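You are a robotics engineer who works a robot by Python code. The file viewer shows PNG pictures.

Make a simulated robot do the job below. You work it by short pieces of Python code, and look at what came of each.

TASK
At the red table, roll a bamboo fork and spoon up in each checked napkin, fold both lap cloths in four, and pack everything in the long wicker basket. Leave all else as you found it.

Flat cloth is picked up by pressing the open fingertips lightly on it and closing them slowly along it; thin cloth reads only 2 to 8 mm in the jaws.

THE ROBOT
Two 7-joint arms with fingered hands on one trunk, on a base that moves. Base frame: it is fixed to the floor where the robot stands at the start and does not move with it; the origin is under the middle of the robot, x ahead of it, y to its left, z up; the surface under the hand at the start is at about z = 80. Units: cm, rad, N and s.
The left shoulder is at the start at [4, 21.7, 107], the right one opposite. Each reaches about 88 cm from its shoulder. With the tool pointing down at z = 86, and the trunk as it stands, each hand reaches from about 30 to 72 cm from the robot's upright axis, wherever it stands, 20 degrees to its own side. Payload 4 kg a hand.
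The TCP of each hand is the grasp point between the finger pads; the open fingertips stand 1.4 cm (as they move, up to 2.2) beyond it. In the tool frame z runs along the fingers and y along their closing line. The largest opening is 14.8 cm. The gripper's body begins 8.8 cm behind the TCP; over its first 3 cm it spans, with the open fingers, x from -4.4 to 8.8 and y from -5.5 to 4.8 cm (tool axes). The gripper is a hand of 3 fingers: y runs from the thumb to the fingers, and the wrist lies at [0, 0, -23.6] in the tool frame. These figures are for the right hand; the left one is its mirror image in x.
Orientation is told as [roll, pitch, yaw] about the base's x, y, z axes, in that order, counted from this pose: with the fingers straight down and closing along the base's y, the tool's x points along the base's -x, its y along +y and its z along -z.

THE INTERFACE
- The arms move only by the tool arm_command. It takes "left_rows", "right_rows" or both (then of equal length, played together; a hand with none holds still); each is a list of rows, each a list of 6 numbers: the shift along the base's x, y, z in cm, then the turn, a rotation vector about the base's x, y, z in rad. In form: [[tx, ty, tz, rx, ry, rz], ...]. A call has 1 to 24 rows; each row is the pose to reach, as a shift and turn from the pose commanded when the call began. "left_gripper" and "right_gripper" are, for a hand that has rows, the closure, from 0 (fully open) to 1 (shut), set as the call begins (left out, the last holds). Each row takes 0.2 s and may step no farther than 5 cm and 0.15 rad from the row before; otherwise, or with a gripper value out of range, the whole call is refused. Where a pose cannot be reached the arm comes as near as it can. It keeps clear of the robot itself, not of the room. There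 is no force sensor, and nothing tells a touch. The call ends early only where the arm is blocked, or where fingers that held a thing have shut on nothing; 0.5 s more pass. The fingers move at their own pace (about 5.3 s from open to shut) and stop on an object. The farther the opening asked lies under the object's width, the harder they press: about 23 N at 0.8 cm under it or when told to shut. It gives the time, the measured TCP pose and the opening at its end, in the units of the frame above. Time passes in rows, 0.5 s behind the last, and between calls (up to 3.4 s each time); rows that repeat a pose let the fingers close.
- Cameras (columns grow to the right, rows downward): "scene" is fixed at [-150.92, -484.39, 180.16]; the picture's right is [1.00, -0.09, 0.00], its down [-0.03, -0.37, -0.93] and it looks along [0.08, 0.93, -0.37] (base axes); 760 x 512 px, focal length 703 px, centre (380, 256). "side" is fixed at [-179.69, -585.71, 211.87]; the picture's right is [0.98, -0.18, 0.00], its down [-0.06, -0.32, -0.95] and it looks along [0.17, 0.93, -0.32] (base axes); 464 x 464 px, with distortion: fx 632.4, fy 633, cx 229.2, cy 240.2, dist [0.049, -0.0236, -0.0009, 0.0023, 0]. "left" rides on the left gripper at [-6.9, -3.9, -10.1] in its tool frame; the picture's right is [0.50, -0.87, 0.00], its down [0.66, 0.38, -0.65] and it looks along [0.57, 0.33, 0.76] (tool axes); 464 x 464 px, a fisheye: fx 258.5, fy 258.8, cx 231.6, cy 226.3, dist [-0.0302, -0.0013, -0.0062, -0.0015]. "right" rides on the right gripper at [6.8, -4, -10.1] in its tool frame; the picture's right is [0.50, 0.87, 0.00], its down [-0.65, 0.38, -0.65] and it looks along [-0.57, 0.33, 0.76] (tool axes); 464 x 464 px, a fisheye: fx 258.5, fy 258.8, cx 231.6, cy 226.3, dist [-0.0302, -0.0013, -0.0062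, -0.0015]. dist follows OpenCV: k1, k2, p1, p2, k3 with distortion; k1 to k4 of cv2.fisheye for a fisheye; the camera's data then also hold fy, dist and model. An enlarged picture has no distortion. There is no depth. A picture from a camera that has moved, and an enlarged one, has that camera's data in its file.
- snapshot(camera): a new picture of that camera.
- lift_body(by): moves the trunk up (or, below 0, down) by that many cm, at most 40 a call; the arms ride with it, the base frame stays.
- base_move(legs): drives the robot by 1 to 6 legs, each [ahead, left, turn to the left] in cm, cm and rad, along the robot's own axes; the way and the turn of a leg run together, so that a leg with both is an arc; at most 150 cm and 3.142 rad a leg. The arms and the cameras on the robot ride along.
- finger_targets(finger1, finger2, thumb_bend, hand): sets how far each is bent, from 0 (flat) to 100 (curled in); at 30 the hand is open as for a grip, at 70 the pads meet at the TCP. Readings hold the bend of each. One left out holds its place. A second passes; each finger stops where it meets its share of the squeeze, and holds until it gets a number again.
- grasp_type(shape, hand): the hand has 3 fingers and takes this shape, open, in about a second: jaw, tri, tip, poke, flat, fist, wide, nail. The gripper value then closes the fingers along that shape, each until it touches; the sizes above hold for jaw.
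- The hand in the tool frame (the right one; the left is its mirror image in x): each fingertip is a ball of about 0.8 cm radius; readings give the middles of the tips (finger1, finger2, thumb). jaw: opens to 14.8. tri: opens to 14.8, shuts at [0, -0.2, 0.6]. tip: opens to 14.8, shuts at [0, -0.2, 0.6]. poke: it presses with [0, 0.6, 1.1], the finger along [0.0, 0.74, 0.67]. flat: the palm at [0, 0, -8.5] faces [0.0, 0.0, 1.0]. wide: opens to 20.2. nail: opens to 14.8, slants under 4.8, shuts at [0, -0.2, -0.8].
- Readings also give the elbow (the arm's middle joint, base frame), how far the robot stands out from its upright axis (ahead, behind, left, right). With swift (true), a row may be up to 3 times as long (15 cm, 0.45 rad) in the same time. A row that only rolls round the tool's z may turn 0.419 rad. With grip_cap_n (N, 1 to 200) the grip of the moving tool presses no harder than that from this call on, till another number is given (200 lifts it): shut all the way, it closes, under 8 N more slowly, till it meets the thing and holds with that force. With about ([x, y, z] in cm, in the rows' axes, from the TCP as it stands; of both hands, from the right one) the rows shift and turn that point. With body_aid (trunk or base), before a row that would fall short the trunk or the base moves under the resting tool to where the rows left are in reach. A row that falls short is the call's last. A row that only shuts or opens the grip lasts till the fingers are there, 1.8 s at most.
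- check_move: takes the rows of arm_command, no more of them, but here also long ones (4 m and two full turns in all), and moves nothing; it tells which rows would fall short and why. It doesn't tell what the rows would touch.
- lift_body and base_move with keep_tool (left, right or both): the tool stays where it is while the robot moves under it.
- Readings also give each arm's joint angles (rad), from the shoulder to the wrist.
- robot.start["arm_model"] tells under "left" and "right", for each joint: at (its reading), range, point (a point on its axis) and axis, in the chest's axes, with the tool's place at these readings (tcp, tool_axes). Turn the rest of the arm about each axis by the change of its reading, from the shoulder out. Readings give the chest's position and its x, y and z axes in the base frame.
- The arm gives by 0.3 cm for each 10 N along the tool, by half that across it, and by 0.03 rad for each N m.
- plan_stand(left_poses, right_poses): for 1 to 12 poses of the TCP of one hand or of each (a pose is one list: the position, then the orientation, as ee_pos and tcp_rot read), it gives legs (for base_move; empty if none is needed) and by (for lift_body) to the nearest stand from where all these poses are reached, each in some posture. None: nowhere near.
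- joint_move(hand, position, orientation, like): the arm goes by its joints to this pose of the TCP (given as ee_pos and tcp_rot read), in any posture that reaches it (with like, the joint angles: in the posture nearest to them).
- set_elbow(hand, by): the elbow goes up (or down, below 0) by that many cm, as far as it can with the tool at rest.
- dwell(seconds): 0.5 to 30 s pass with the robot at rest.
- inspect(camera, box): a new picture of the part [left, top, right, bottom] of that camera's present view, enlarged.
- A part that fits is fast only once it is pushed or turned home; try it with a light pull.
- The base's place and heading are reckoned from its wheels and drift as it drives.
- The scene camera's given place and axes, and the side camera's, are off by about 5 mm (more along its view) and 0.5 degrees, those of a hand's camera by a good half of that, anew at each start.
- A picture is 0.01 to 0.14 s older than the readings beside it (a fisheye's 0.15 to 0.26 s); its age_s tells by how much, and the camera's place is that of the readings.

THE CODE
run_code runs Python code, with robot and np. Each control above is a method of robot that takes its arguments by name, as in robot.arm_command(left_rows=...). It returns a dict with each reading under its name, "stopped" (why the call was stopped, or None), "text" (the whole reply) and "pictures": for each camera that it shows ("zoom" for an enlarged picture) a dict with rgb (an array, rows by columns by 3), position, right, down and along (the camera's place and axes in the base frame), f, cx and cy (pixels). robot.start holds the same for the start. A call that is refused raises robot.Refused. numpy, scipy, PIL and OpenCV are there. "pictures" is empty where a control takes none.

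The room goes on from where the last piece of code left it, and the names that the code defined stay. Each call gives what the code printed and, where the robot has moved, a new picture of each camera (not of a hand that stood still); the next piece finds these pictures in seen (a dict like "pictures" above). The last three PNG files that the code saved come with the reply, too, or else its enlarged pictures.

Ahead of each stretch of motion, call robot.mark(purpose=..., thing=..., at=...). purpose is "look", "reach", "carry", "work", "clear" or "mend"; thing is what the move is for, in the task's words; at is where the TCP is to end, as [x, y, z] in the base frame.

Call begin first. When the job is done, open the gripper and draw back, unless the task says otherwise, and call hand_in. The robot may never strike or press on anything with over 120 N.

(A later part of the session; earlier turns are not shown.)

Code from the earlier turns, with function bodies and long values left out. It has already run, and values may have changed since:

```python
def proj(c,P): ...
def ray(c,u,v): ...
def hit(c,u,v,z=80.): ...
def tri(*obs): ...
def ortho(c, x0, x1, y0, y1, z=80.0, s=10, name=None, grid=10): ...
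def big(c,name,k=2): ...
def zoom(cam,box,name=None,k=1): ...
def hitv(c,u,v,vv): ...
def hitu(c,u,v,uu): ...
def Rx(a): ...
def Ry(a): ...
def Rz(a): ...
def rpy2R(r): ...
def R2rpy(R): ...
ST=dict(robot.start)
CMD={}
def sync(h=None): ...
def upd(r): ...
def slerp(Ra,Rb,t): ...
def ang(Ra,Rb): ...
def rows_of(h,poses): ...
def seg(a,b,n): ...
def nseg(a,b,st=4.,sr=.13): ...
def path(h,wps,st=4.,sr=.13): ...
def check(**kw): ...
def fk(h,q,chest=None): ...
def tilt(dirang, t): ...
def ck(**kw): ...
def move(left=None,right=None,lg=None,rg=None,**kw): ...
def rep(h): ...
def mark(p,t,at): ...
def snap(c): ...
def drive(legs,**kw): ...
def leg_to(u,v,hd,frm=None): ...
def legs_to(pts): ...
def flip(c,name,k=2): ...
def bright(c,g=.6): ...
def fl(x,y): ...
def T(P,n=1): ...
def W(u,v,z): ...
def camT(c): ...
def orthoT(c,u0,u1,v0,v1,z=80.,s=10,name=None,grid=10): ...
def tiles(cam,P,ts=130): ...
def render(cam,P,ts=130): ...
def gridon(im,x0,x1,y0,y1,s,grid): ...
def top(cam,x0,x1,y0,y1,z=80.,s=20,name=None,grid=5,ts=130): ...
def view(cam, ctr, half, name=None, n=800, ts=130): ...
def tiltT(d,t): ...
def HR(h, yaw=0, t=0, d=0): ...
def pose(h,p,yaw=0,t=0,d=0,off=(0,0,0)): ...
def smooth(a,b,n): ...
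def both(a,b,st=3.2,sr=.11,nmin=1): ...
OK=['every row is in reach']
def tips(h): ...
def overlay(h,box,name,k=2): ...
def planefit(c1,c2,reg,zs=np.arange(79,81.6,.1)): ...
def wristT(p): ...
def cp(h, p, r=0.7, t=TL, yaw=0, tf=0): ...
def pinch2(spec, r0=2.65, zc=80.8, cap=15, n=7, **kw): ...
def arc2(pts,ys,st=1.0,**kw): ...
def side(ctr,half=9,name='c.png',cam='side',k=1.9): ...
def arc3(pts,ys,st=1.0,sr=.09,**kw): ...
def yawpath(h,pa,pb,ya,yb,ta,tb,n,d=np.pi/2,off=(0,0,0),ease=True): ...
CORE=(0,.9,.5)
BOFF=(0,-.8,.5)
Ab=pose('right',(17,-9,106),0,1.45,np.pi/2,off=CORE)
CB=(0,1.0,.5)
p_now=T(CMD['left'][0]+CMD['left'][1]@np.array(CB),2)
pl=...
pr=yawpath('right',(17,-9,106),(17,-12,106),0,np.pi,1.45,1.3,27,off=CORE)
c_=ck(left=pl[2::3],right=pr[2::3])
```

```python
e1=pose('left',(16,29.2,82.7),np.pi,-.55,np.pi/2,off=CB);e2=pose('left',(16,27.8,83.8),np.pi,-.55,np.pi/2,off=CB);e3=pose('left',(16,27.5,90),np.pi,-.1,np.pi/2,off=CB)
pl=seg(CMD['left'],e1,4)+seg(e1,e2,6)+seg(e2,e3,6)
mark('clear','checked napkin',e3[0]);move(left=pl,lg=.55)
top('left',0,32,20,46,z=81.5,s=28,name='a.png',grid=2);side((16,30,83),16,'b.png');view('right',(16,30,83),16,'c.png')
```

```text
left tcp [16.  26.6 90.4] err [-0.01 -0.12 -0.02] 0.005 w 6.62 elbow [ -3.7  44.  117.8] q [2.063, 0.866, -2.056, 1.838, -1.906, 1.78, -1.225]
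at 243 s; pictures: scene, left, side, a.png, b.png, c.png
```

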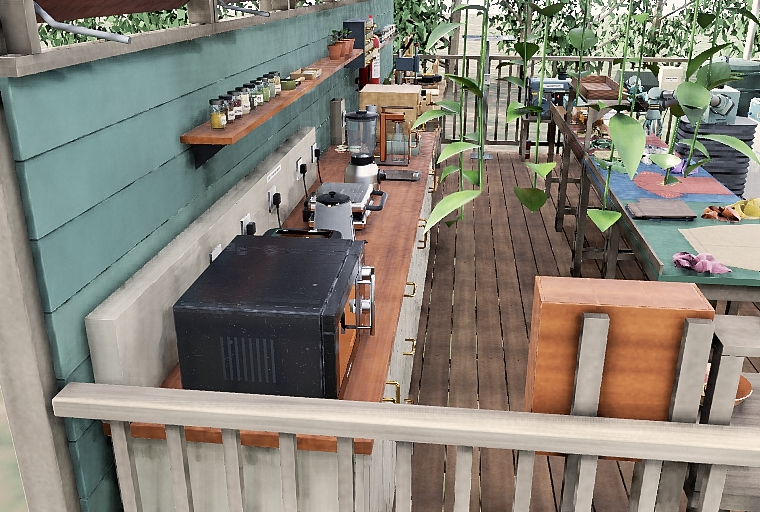

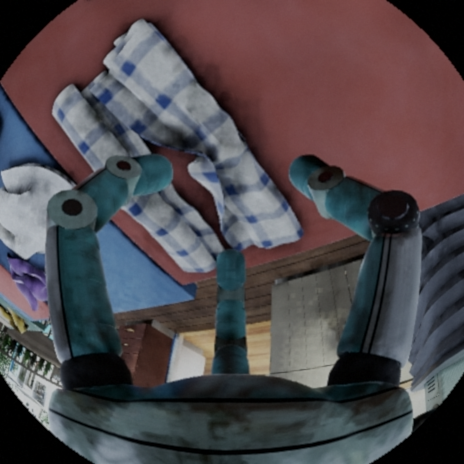

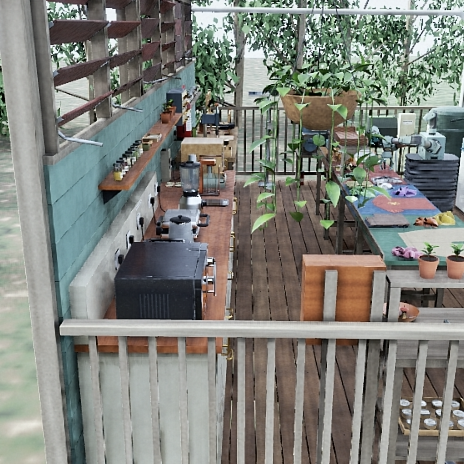

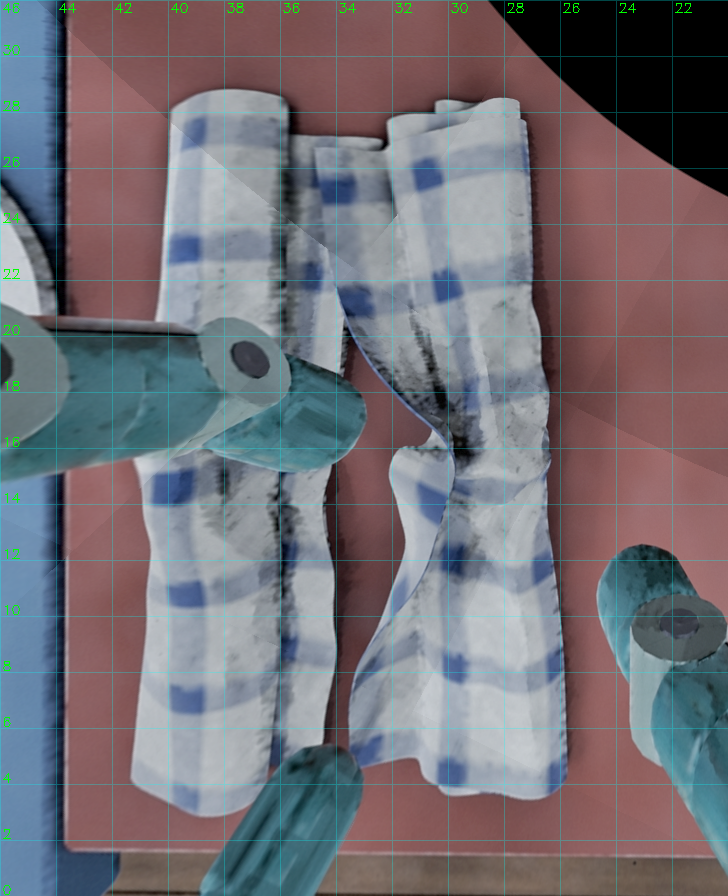

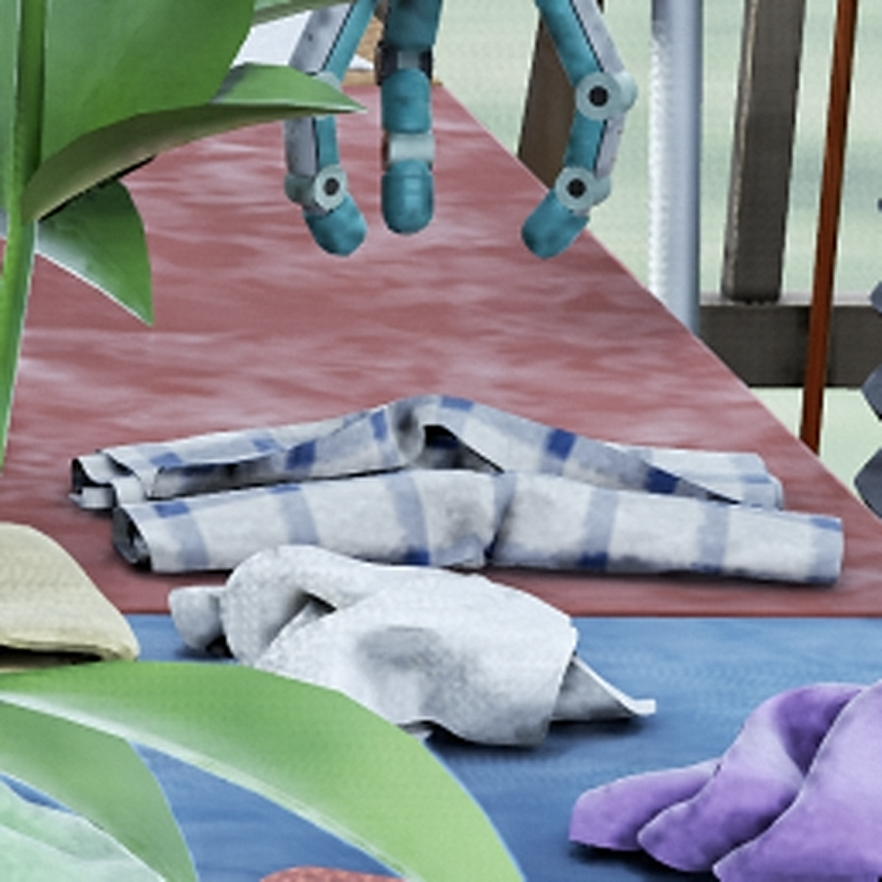

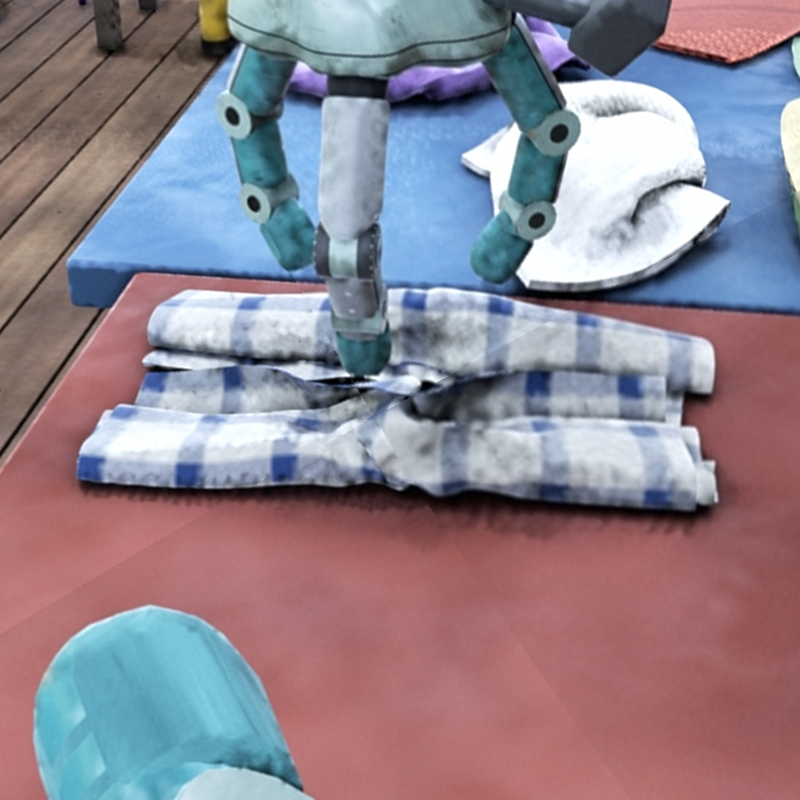

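```python
a0=pose('left',(16.7,39.4,86),np.pi);a1=pose('left',(16.7,39.4,82.0),np.pi);a2=pose('left',(16.7,38.3,82.0),np.pi)
pl=smooth(CMD['left'],a0,7)+seg(a0,a1,4)
mark('reach','checked napkin',a1[0]);move(left=pl,lg=.56);print(tips('left'))
top('left',0,32,26,48,z=81.5,s=28,name='a.png',grid=2)
move(left=seg(a1,a2,4),lg=.70);print(tips('left'),ST['left_bend'])
r=upd(robot.finger_targets(thumb_bend=72,hand='left'));print(tips('left'),ST['left_bend'])
top('left',0,32,26,48,z=81.5,s=28,name='b.png',grid=2);side((16,36,83),16,'c.png')
```

```text
left tcp [16.7 39.5 82. ] err [ 0.   -0.09  0.  ] 0.008 w 6.45 elbow [ -8.8  49.5 111.8] q [1.913, 1.107, -2.11, 1.625, -1.899, 1.595, -1.562]
[[20.2  41.51 81.38]
 [13.22 41.51 81.46]
 [16.65 35.48 81.45]]
left tcp [16.7 38.4 81.9] err [-0.01 -0.12 -0.06] 0.005 w 3.65 elbow [ -8.4  49.2 111.8] q [1.908, 1.096, -2.103, 1.646, -1.902, 1.592, -1.527]
[[18.23 39.28 81.68]
 [14.94 39.4  81.63]
 [16.75 36.09 81.58]] [65.0, 64.0, 60.0]
[[18.65 39.88 81.51]
 [14.74 39.84 81.46]
 [16.61 37.01 81.28]] [62.0, 61.0, 69.0]
at 249 s; pictures: scene, left, side, a.png, b.png, c.png
```

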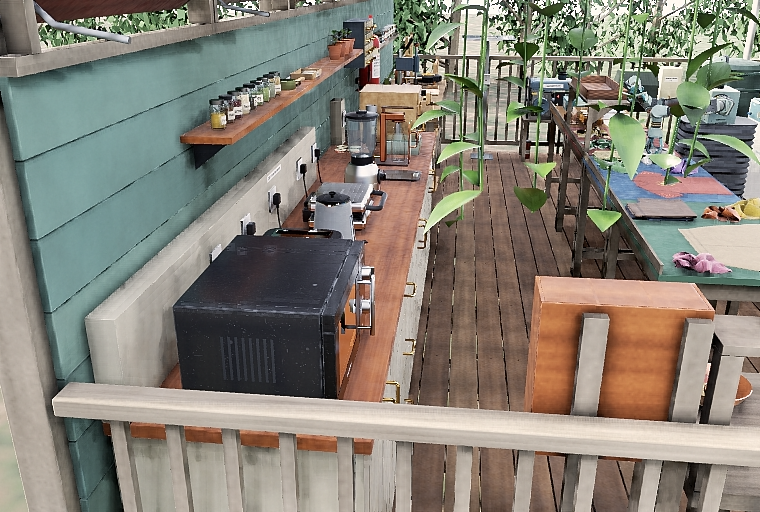

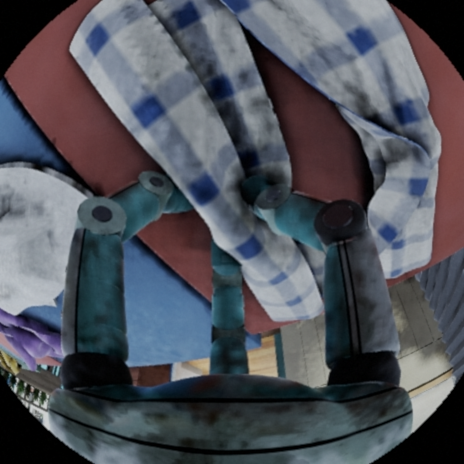

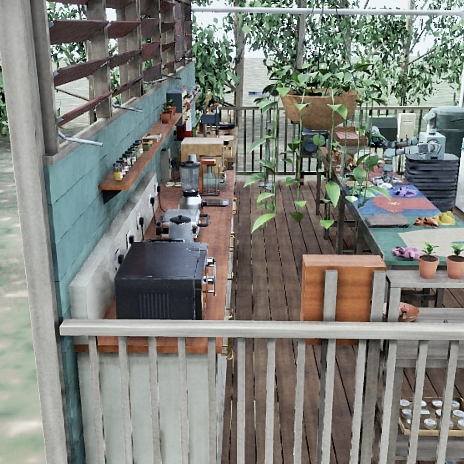

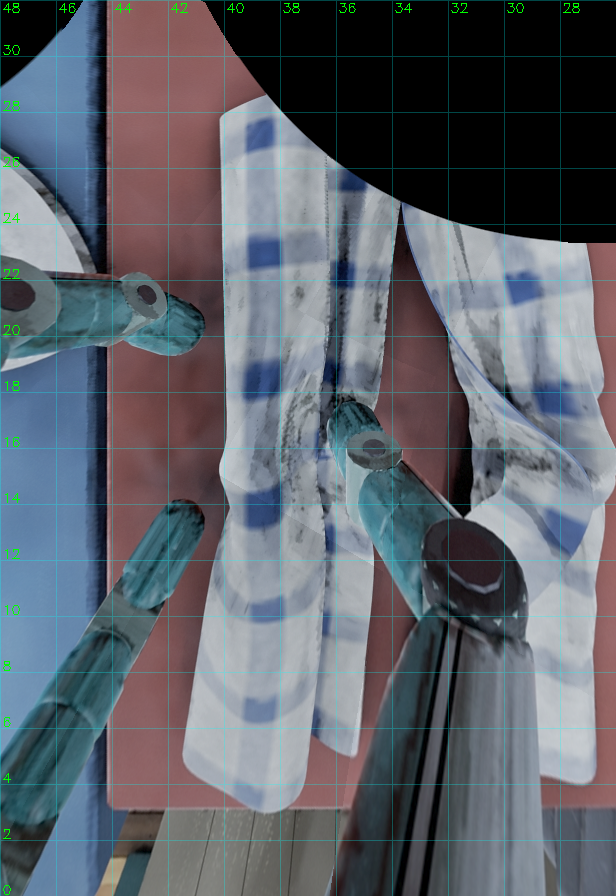

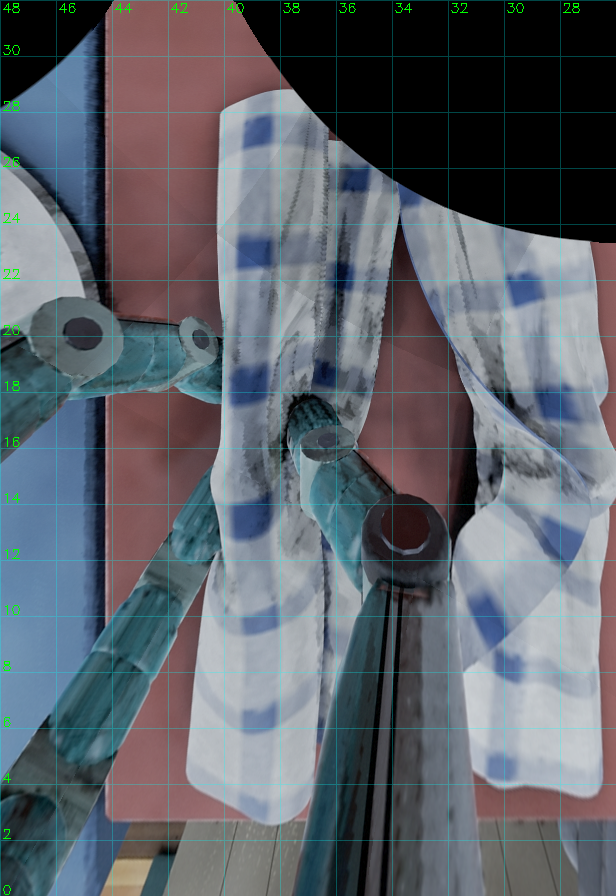

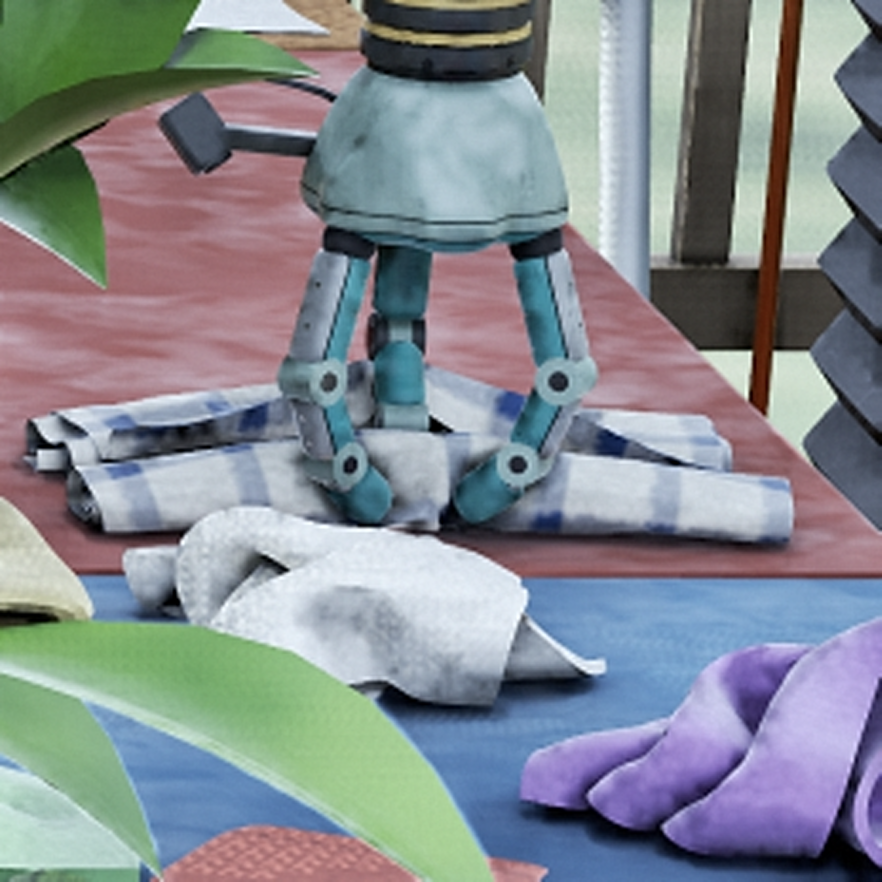

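```python
CA=(0,.05,.55)
p_now=T(CMD['left'][0]+CMD['left'][1]@np.array(CA),2);print(p_now)
HP=(17,3,107)
pl=yawpath('left',p_now,(16.5,38,90),np.pi,np.pi,0,0,7,off=CA)+yawpath('left',(16.5,38,90),(16,20,98),np.pi,0.,0,0,26,off=CA)+yawpath('left',(16,20,98),HP,0,0,0,1.5,15,off=CA)
Bpre=pose('right',(17,-4,107.8),np.pi,1.45,np.pi/2,off=BOFF)
pr=[CMD['right']]*40+smooth(CMD['right'],Bpre,8)
c_=ck(left=pl[2::3],right=pr[2::3]);print(c_)
if c_==OK:
    mark('work','checked napkin',pl[-1][0]);move(left=pl,right=pr);print(tips('left'),tips('right'))
    view('right',(17,3,106),11,'c.png');view('left',(17,3,106),10,'a.png');side((17,3,104),20,'b.png')
```

```text
[16.7  38.35 81.45]
['every row is in reach']
left tcp [ 17.    3.7 107. ] err [-0.07 -0.12  0.01] 0.003 w 1.92 elbow [-2.8 43.8 97.9] q [1.134, 0.852, -0.85, 1.794, -0.979, 1.037, 1.925]
right tcp [ 17.   -4.5 107.1] err [-0.02 -0.13  0.01] 0.003 w 6.13 elbow [  0.4 -41.1  91.5] q [1.007, 0.48, -0.52, 1.785, -1.564, 1.328, -0.953]
[[ 15.14   2.82 109.11]
 [ 19.01   2.88 108.96]
 [ 17.     3.31 106.26]] [[ 20.35  -4.07 105.16]
 [ 13.63  -4.12 105.03]
 [ 17.01  -3.32 110.87]]
at 260 s; pictures: scene, right, left, side, c.png, a.png, b.png
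```

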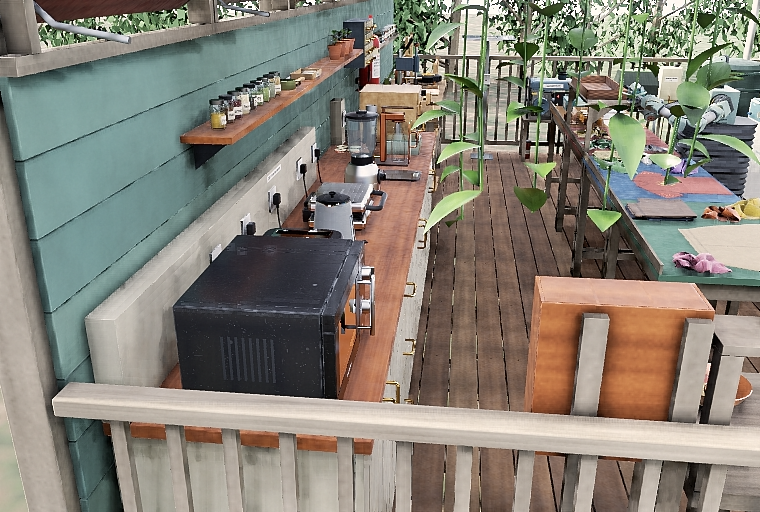

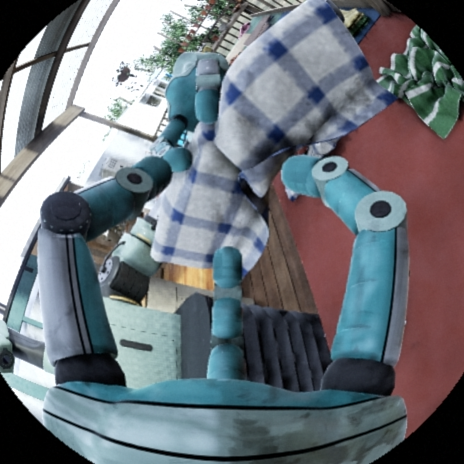

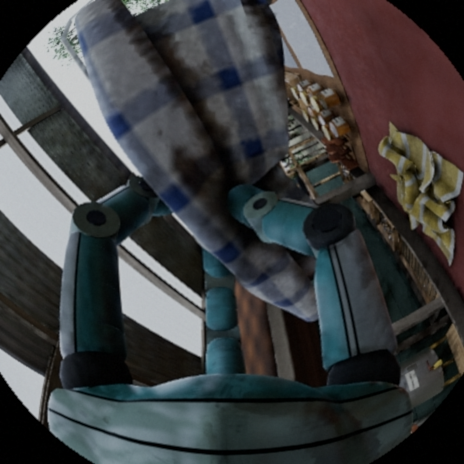

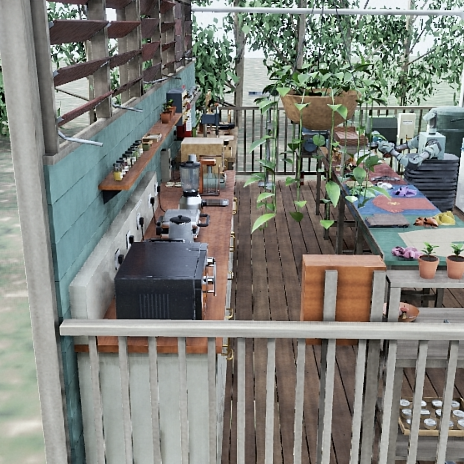

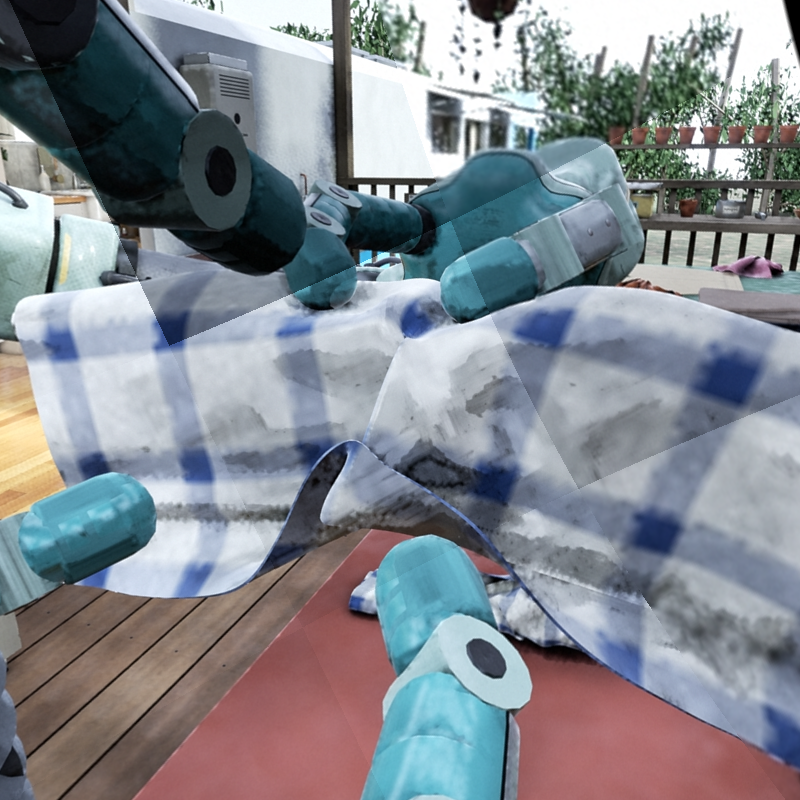

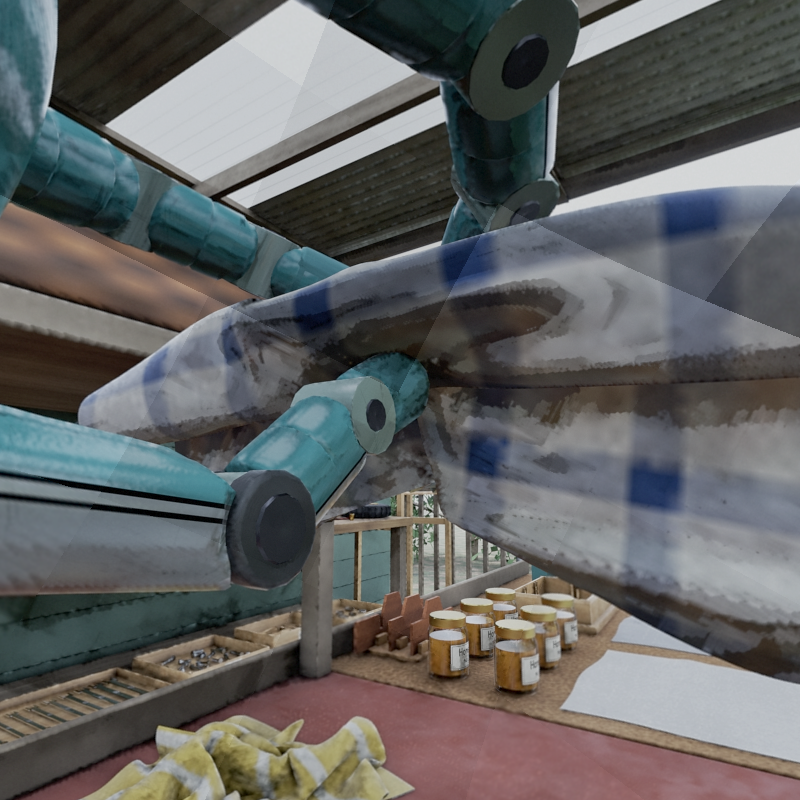

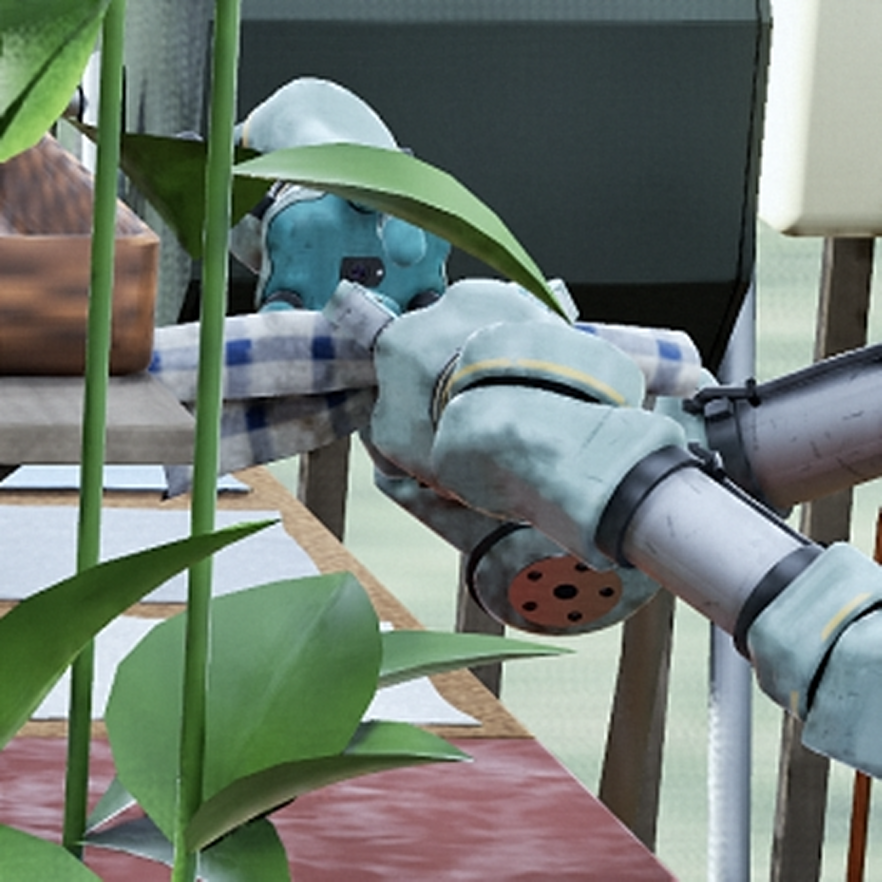

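```python
Bin=pose('right',(17.05,3.2,107.7),np.pi,1.45,np.pi/2,off=BOFF);Bup=pose('right',(17.05,3.3,108.5),np.pi,1.45,np.pi/2,off=BOFF)
pr=path('right',[(*Bin,1.2),(*Bup,.4)]);c_=ck(right=pr);print(c_)
if c_==OK:
    mark('reach','checked napkin',Bup[0]);move(right=pr);print(tips('right'),tips('left'))
    view('right',(17,3,107),7,'a.png')
    r=upd(robot.finger_targets(finger1=57,finger2=57,thumb_bend=76,hand='right'));print(tips('right'),ST['right_bend'],tips('left'))
    view('right',(17,3,107),7,'b.png');view('left',(17,3,107),7,'c.png')
```

```text
['every row is in reach']
right tcp [ 17.1   2.9 107.7] err [-0.06 -0.17 -0.04] 0.003 w 6.26 elbow [  2.9 -36.2  92.2] q [1.065, 0.342, -0.616, 1.775, -1.676, 1.227, -0.82]
[[ 20.54   3.31 105.64]
 [ 13.71   3.23 105.68]
 [ 17.1    4.04 111.52]] [[ 15.03   2.79 108.99]
 [ 19.1    2.9  109.04]
 [ 17.02   3.14 106.31]]
[[ 20.18   3.3  105.72]
 [ 14.03   3.24 105.83]
 [ 17.02   3.42 108.8 ]] [54.0, 55.0, 68.0] [[ 14.9    2.96 108.85]
 [ 19.06   2.83 108.89]
 [ 17.01   3.1  106.19]]
at 267 s; pictures: scene, right, side, a.png, b.png, c.png
```

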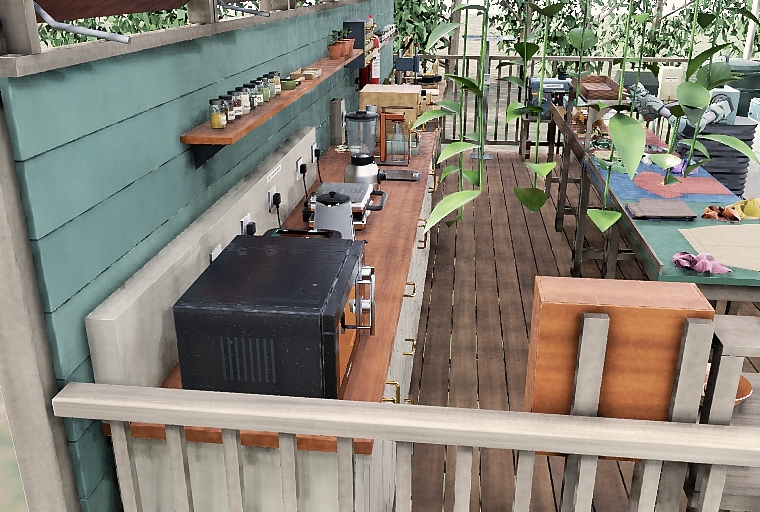

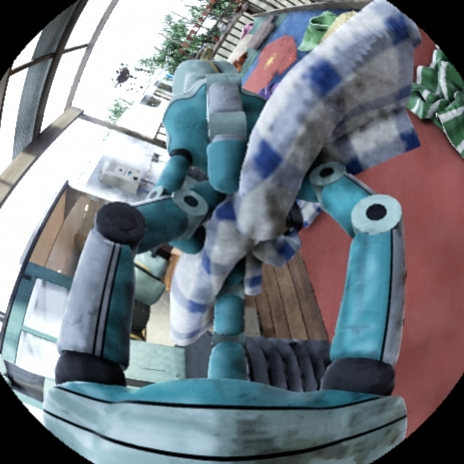

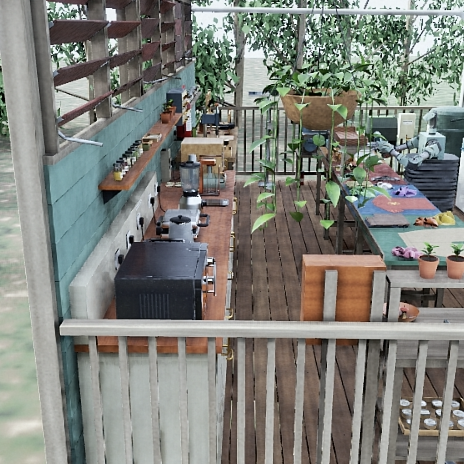

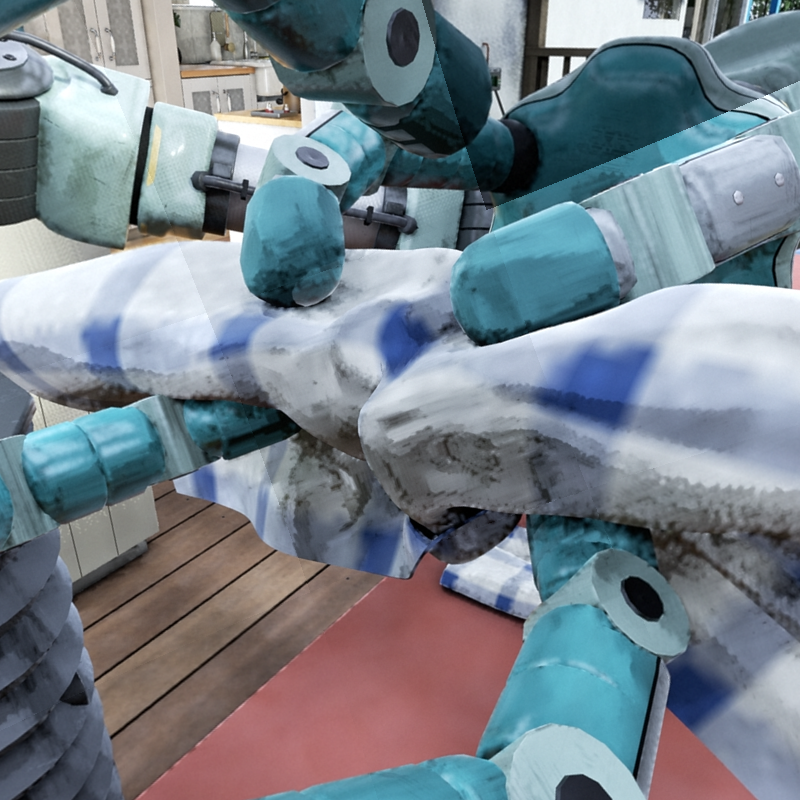

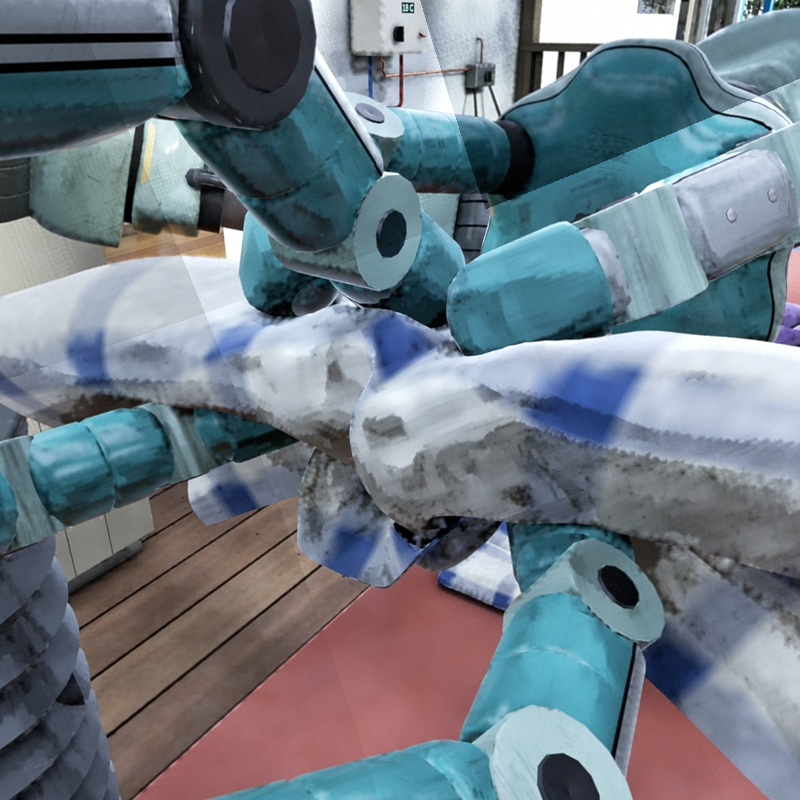

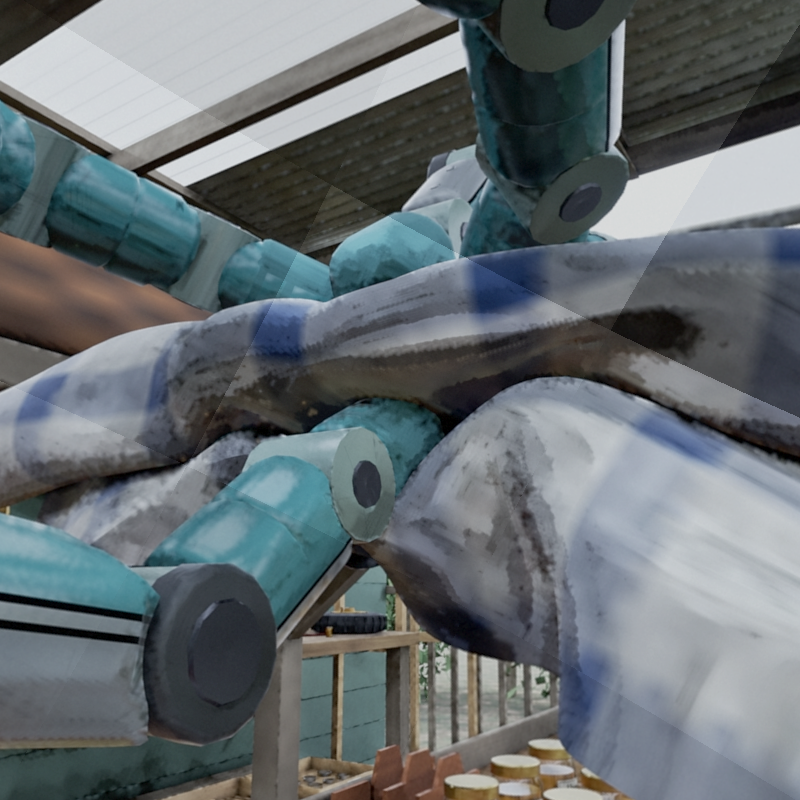

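```python
for h in ('left','right'):
    rep(h)
    print(np.round(tips(h),2))
```

```text
left tcp [ 17.    3.6 106.9] err [-0.03 -0.09 -0.07] 0.004 w 1.89 elbow [-2.8 43.7 97.9] q [1.134, 0.852, -0.852, 1.796, -0.981, 1.037, 1.925]
[[ 14.9    2.96 108.85]
 [ 19.06   2.83 108.89]
 [ 17.01   3.1  106.19]]
right tcp [ 17.    2.8 107.8] err [-0.   -0.12  0.06] 0.004 w 2.83 elbow [  2.9 -36.3  92.2] q [1.063, 0.342, -0.614, 1.777, -1.676, 1.225, -0.819]
[[ 20.18   3.3  105.72]
 [ 14.03   3.24 105.83]
 [ 17.02   3.42 108.8 ]]
at 267 s; pictures: none, as the robot has not moved
```

```python
side((17,3,106),14,'a.png')
v=view('right',(17,3,107),12,'b.png')
v=view('left',(17,3,107),12,'c.png')
print(ST.keys())
```

```text
dict_keys(['stopped', 'text', 'clock', 'left_ee_pos', 'left_tcp_rot', 'left_width', 'left_shape', 'left_bend', 'left_fingertips', 'left_joint angles', 'left_elbow', 'right_ee_pos', 'right_tcp_rot', 'right_width', 'right_shape', 'right_bend', 'right_fingertips', 'right_joint angles', 'right_elbow', 'trunk travel left (down, up)', 'robot x, y, heading', 'stands out', 'chest position', 'chest axes', 'pictures', 'arm_model', "left joints allow a turn about the tool's z of", "right joints allow a turn about the tool's z of", 'cut short'])
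at 267 s; pictures: a.png, b.png, c.png
```

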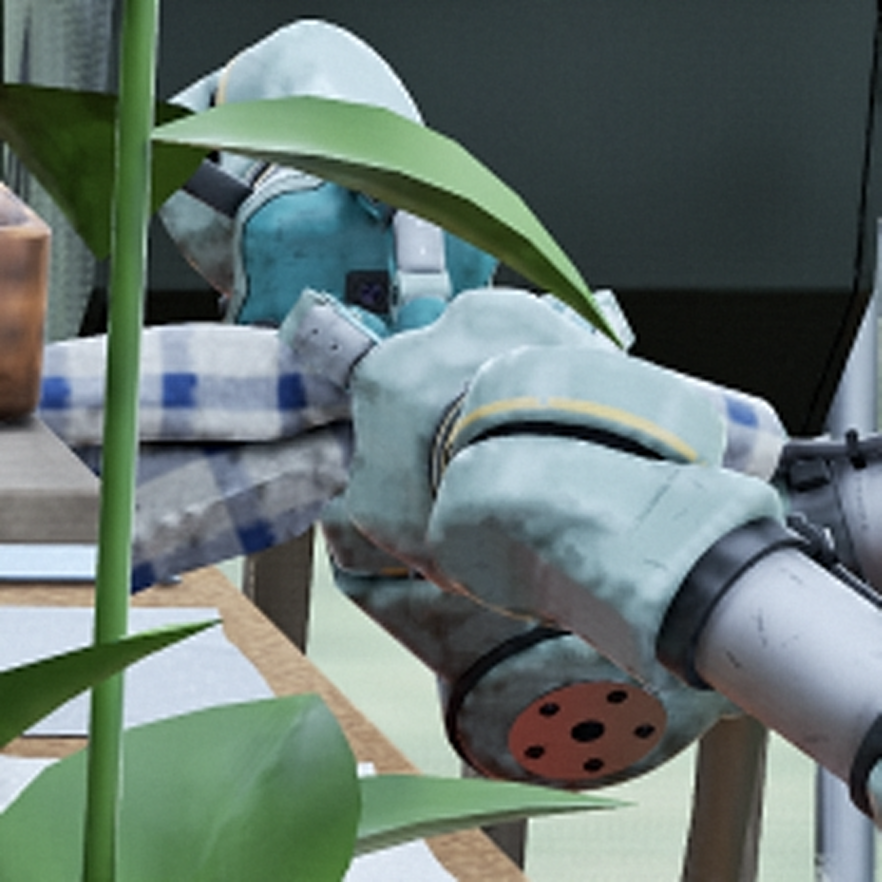

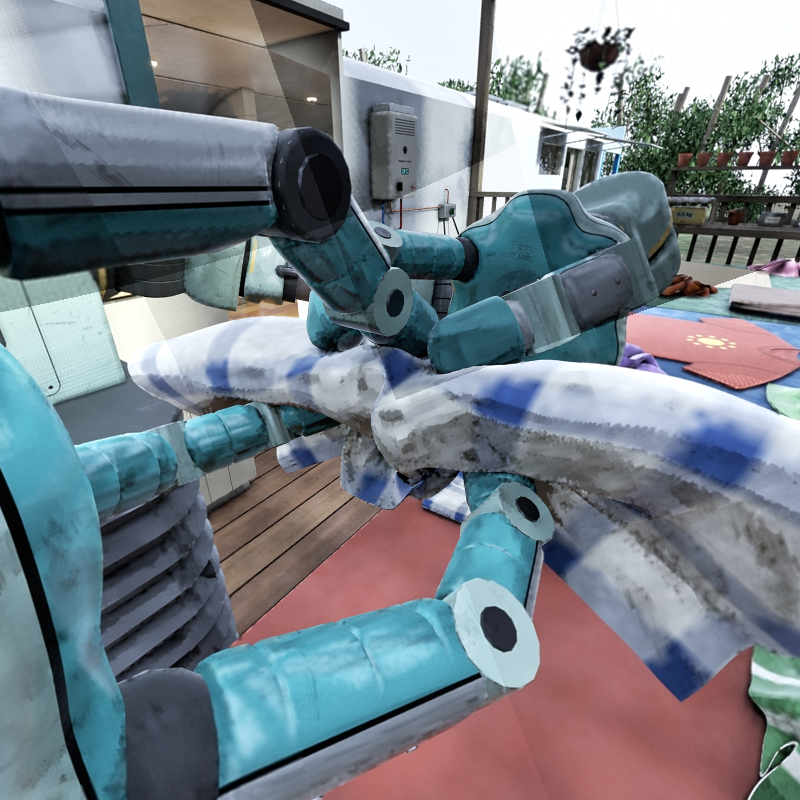

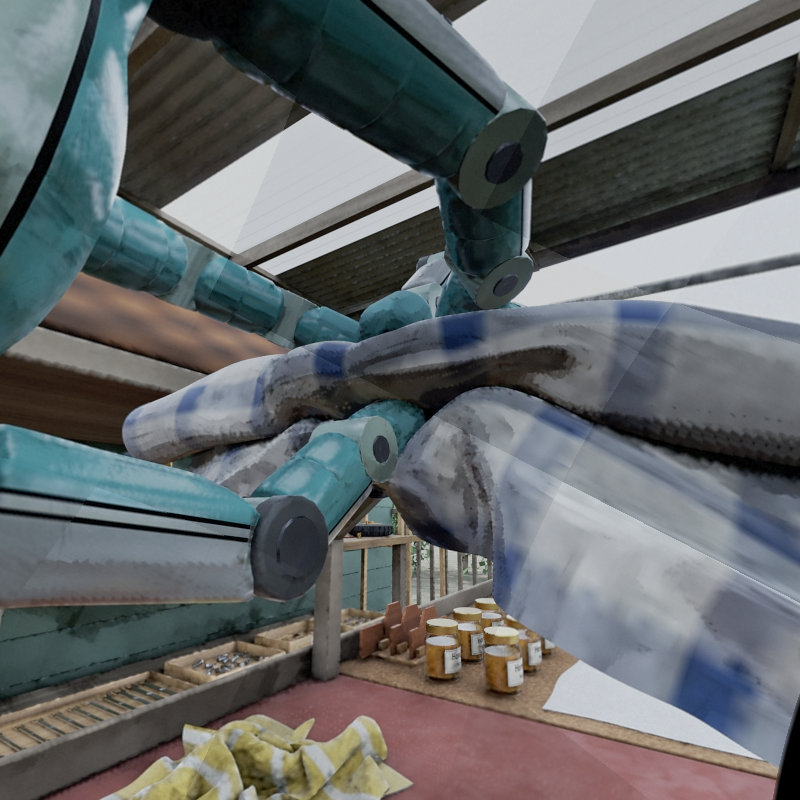

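```python
pl=pose('left',(17,11,108),0,1.5,np.pi/2,CORE)
mark('clear','fork and spoon rolled in the checked napkin',pl[0])
move(left=[CMD['left']]*8,lg=.44)
print(np.round(tips('left'),2),np.round(tips('right'),2))
move(left=smooth(CMD['left'],pl,5))
print(np.round(tips('right'),2))
side((17,3,106),14,'a.png')
v=view('right',(17,3,107),12,'b.png')
v=view('left',(17,3,107),14,'c.png')
```

```text
left tcp [ 17.    3.7 107. ] err [-0.06 -0.13 -0.01] 0.003 w 8.32 elbow [-2.8 43.8 97.9] q [1.134, 0.852, -0.852, 1.794, -0.979, 1.037, 1.925]
[[ 12.76   2.88 109.46]
 [ 21.31   2.92 109.31]
 [ 16.93   3.47 101.99]] [[ 20.05   3.2  105.45]
 [ 13.97   3.12 105.68]
 [ 17.06   3.15 108.22]]
left tcp [ 17.   11.7 107.1] err [-0.06 -0.13 -0.02] 0.003 w 8.32 elbow [-6.3 47.1 98.8] q [1.094, 0.981, -0.784, 1.695, -0.904, 1.26, 1.726]
[[ 20.04   3.22 105.45]
 [ 13.96   3.14 105.68]
 [ 17.06   3.17 108.22]]
at 271 s; pictures: scene, left, side, a.png, b.png, c.png
```

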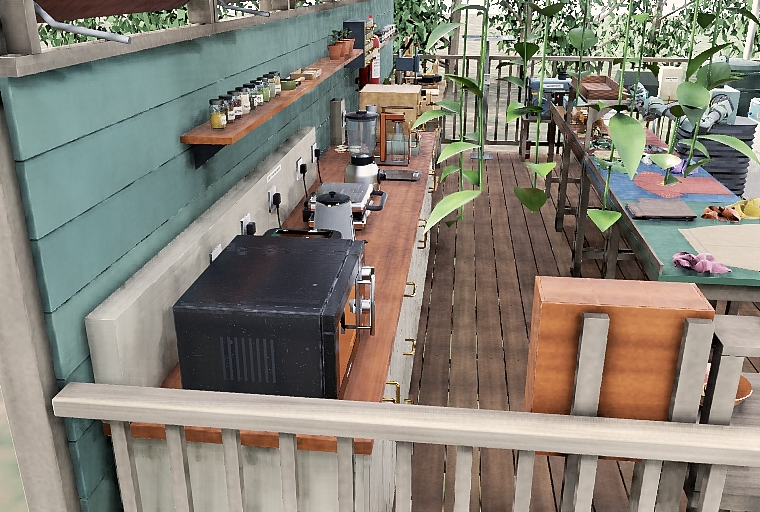

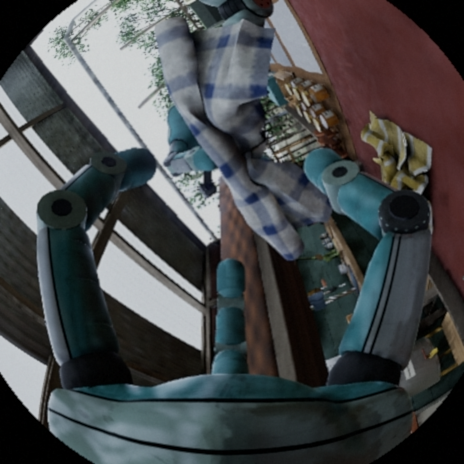

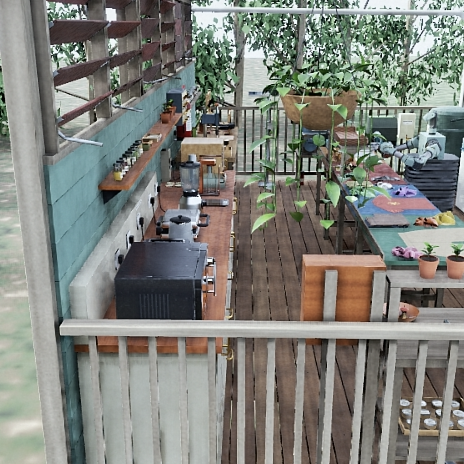

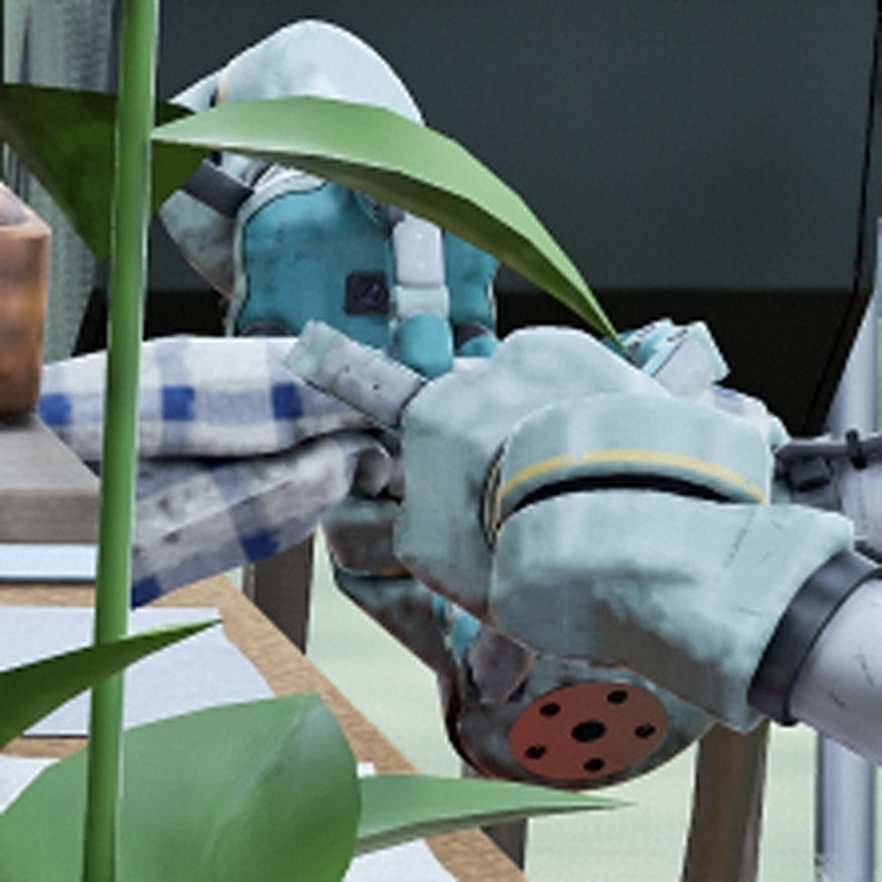

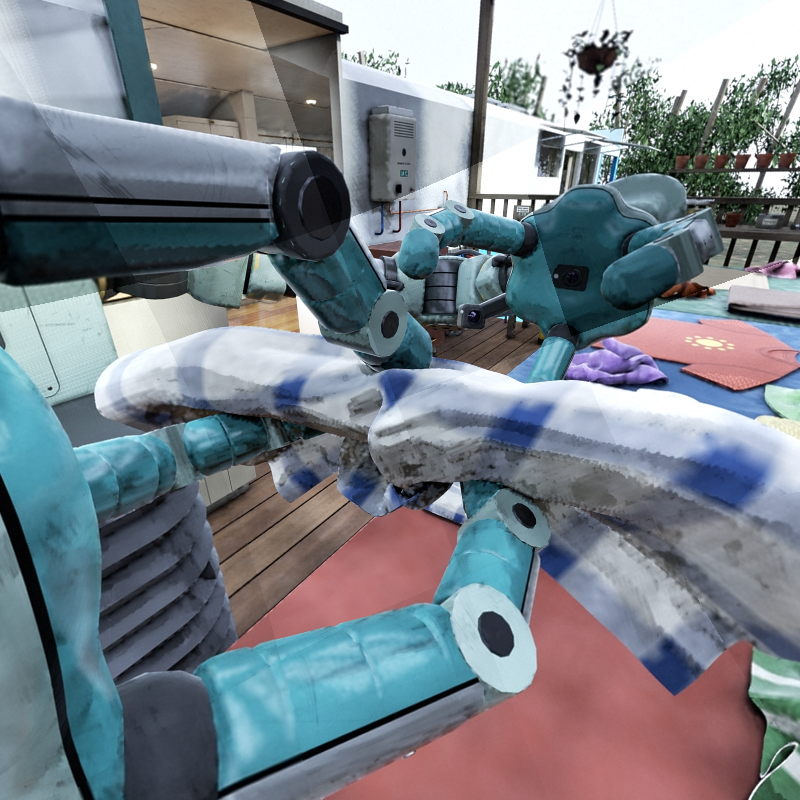

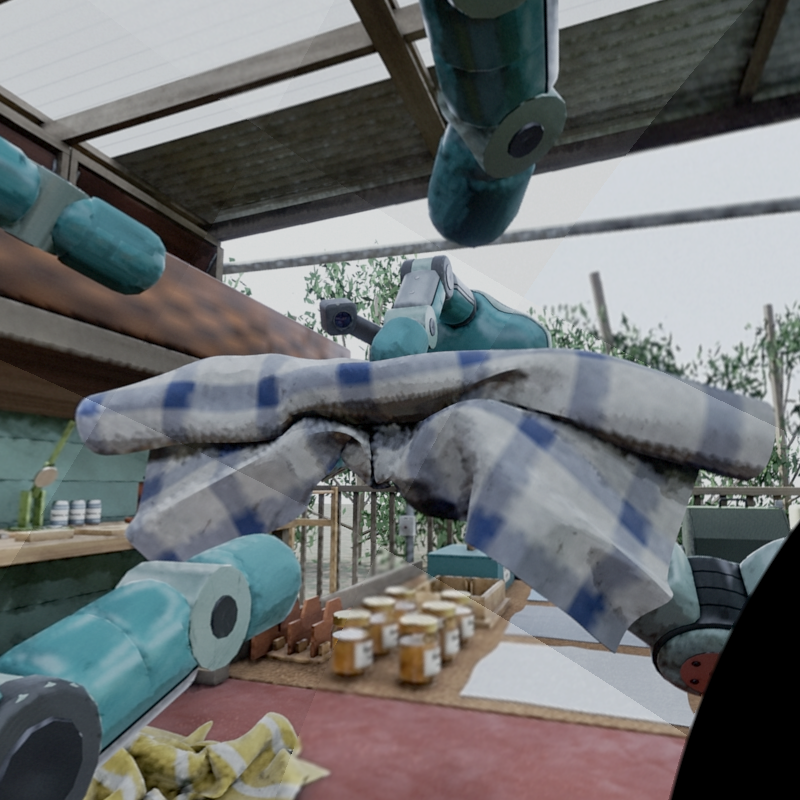

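```python
pn=T(CMD['right'][0]+CMD['right'][1]@np.array(CB));print(pn)
pr=yawpath('right',pn,(16,-31,92),np.pi,np.pi,1.45,-.2,17,off=CB)
print(ck(right=pr))
print([np.round(T(p[0]),1) for p in pr[::3]])
print([np.round(wristT(p),1) for p in pr[::3]])
```

```text
[ 17.1   3.1 106.7]
['every row is in reach']
[array([ 17.1,   1.5, 107.2]), array([ 16.9,  -3.6, 104.9]), array([ 16.7, -10. , 102. ]), array([ 16.4, -16.9,  98.7]), array([ 16.2, -23.3,  95.5]), array([ 16. , -28.6,  92.9])]
[array([ 17.1, -21.7, 111.6]), array([ 16.9, -24.9, 115.1]), array([ 16.7, -26.9, 118.4]), array([ 16.4, -27.2, 119.9]), array([ 16.2, -26.3, 118.9]), array([ 16. , -25.4, 116.3])]
at 271 s; pictures: scene, side
```

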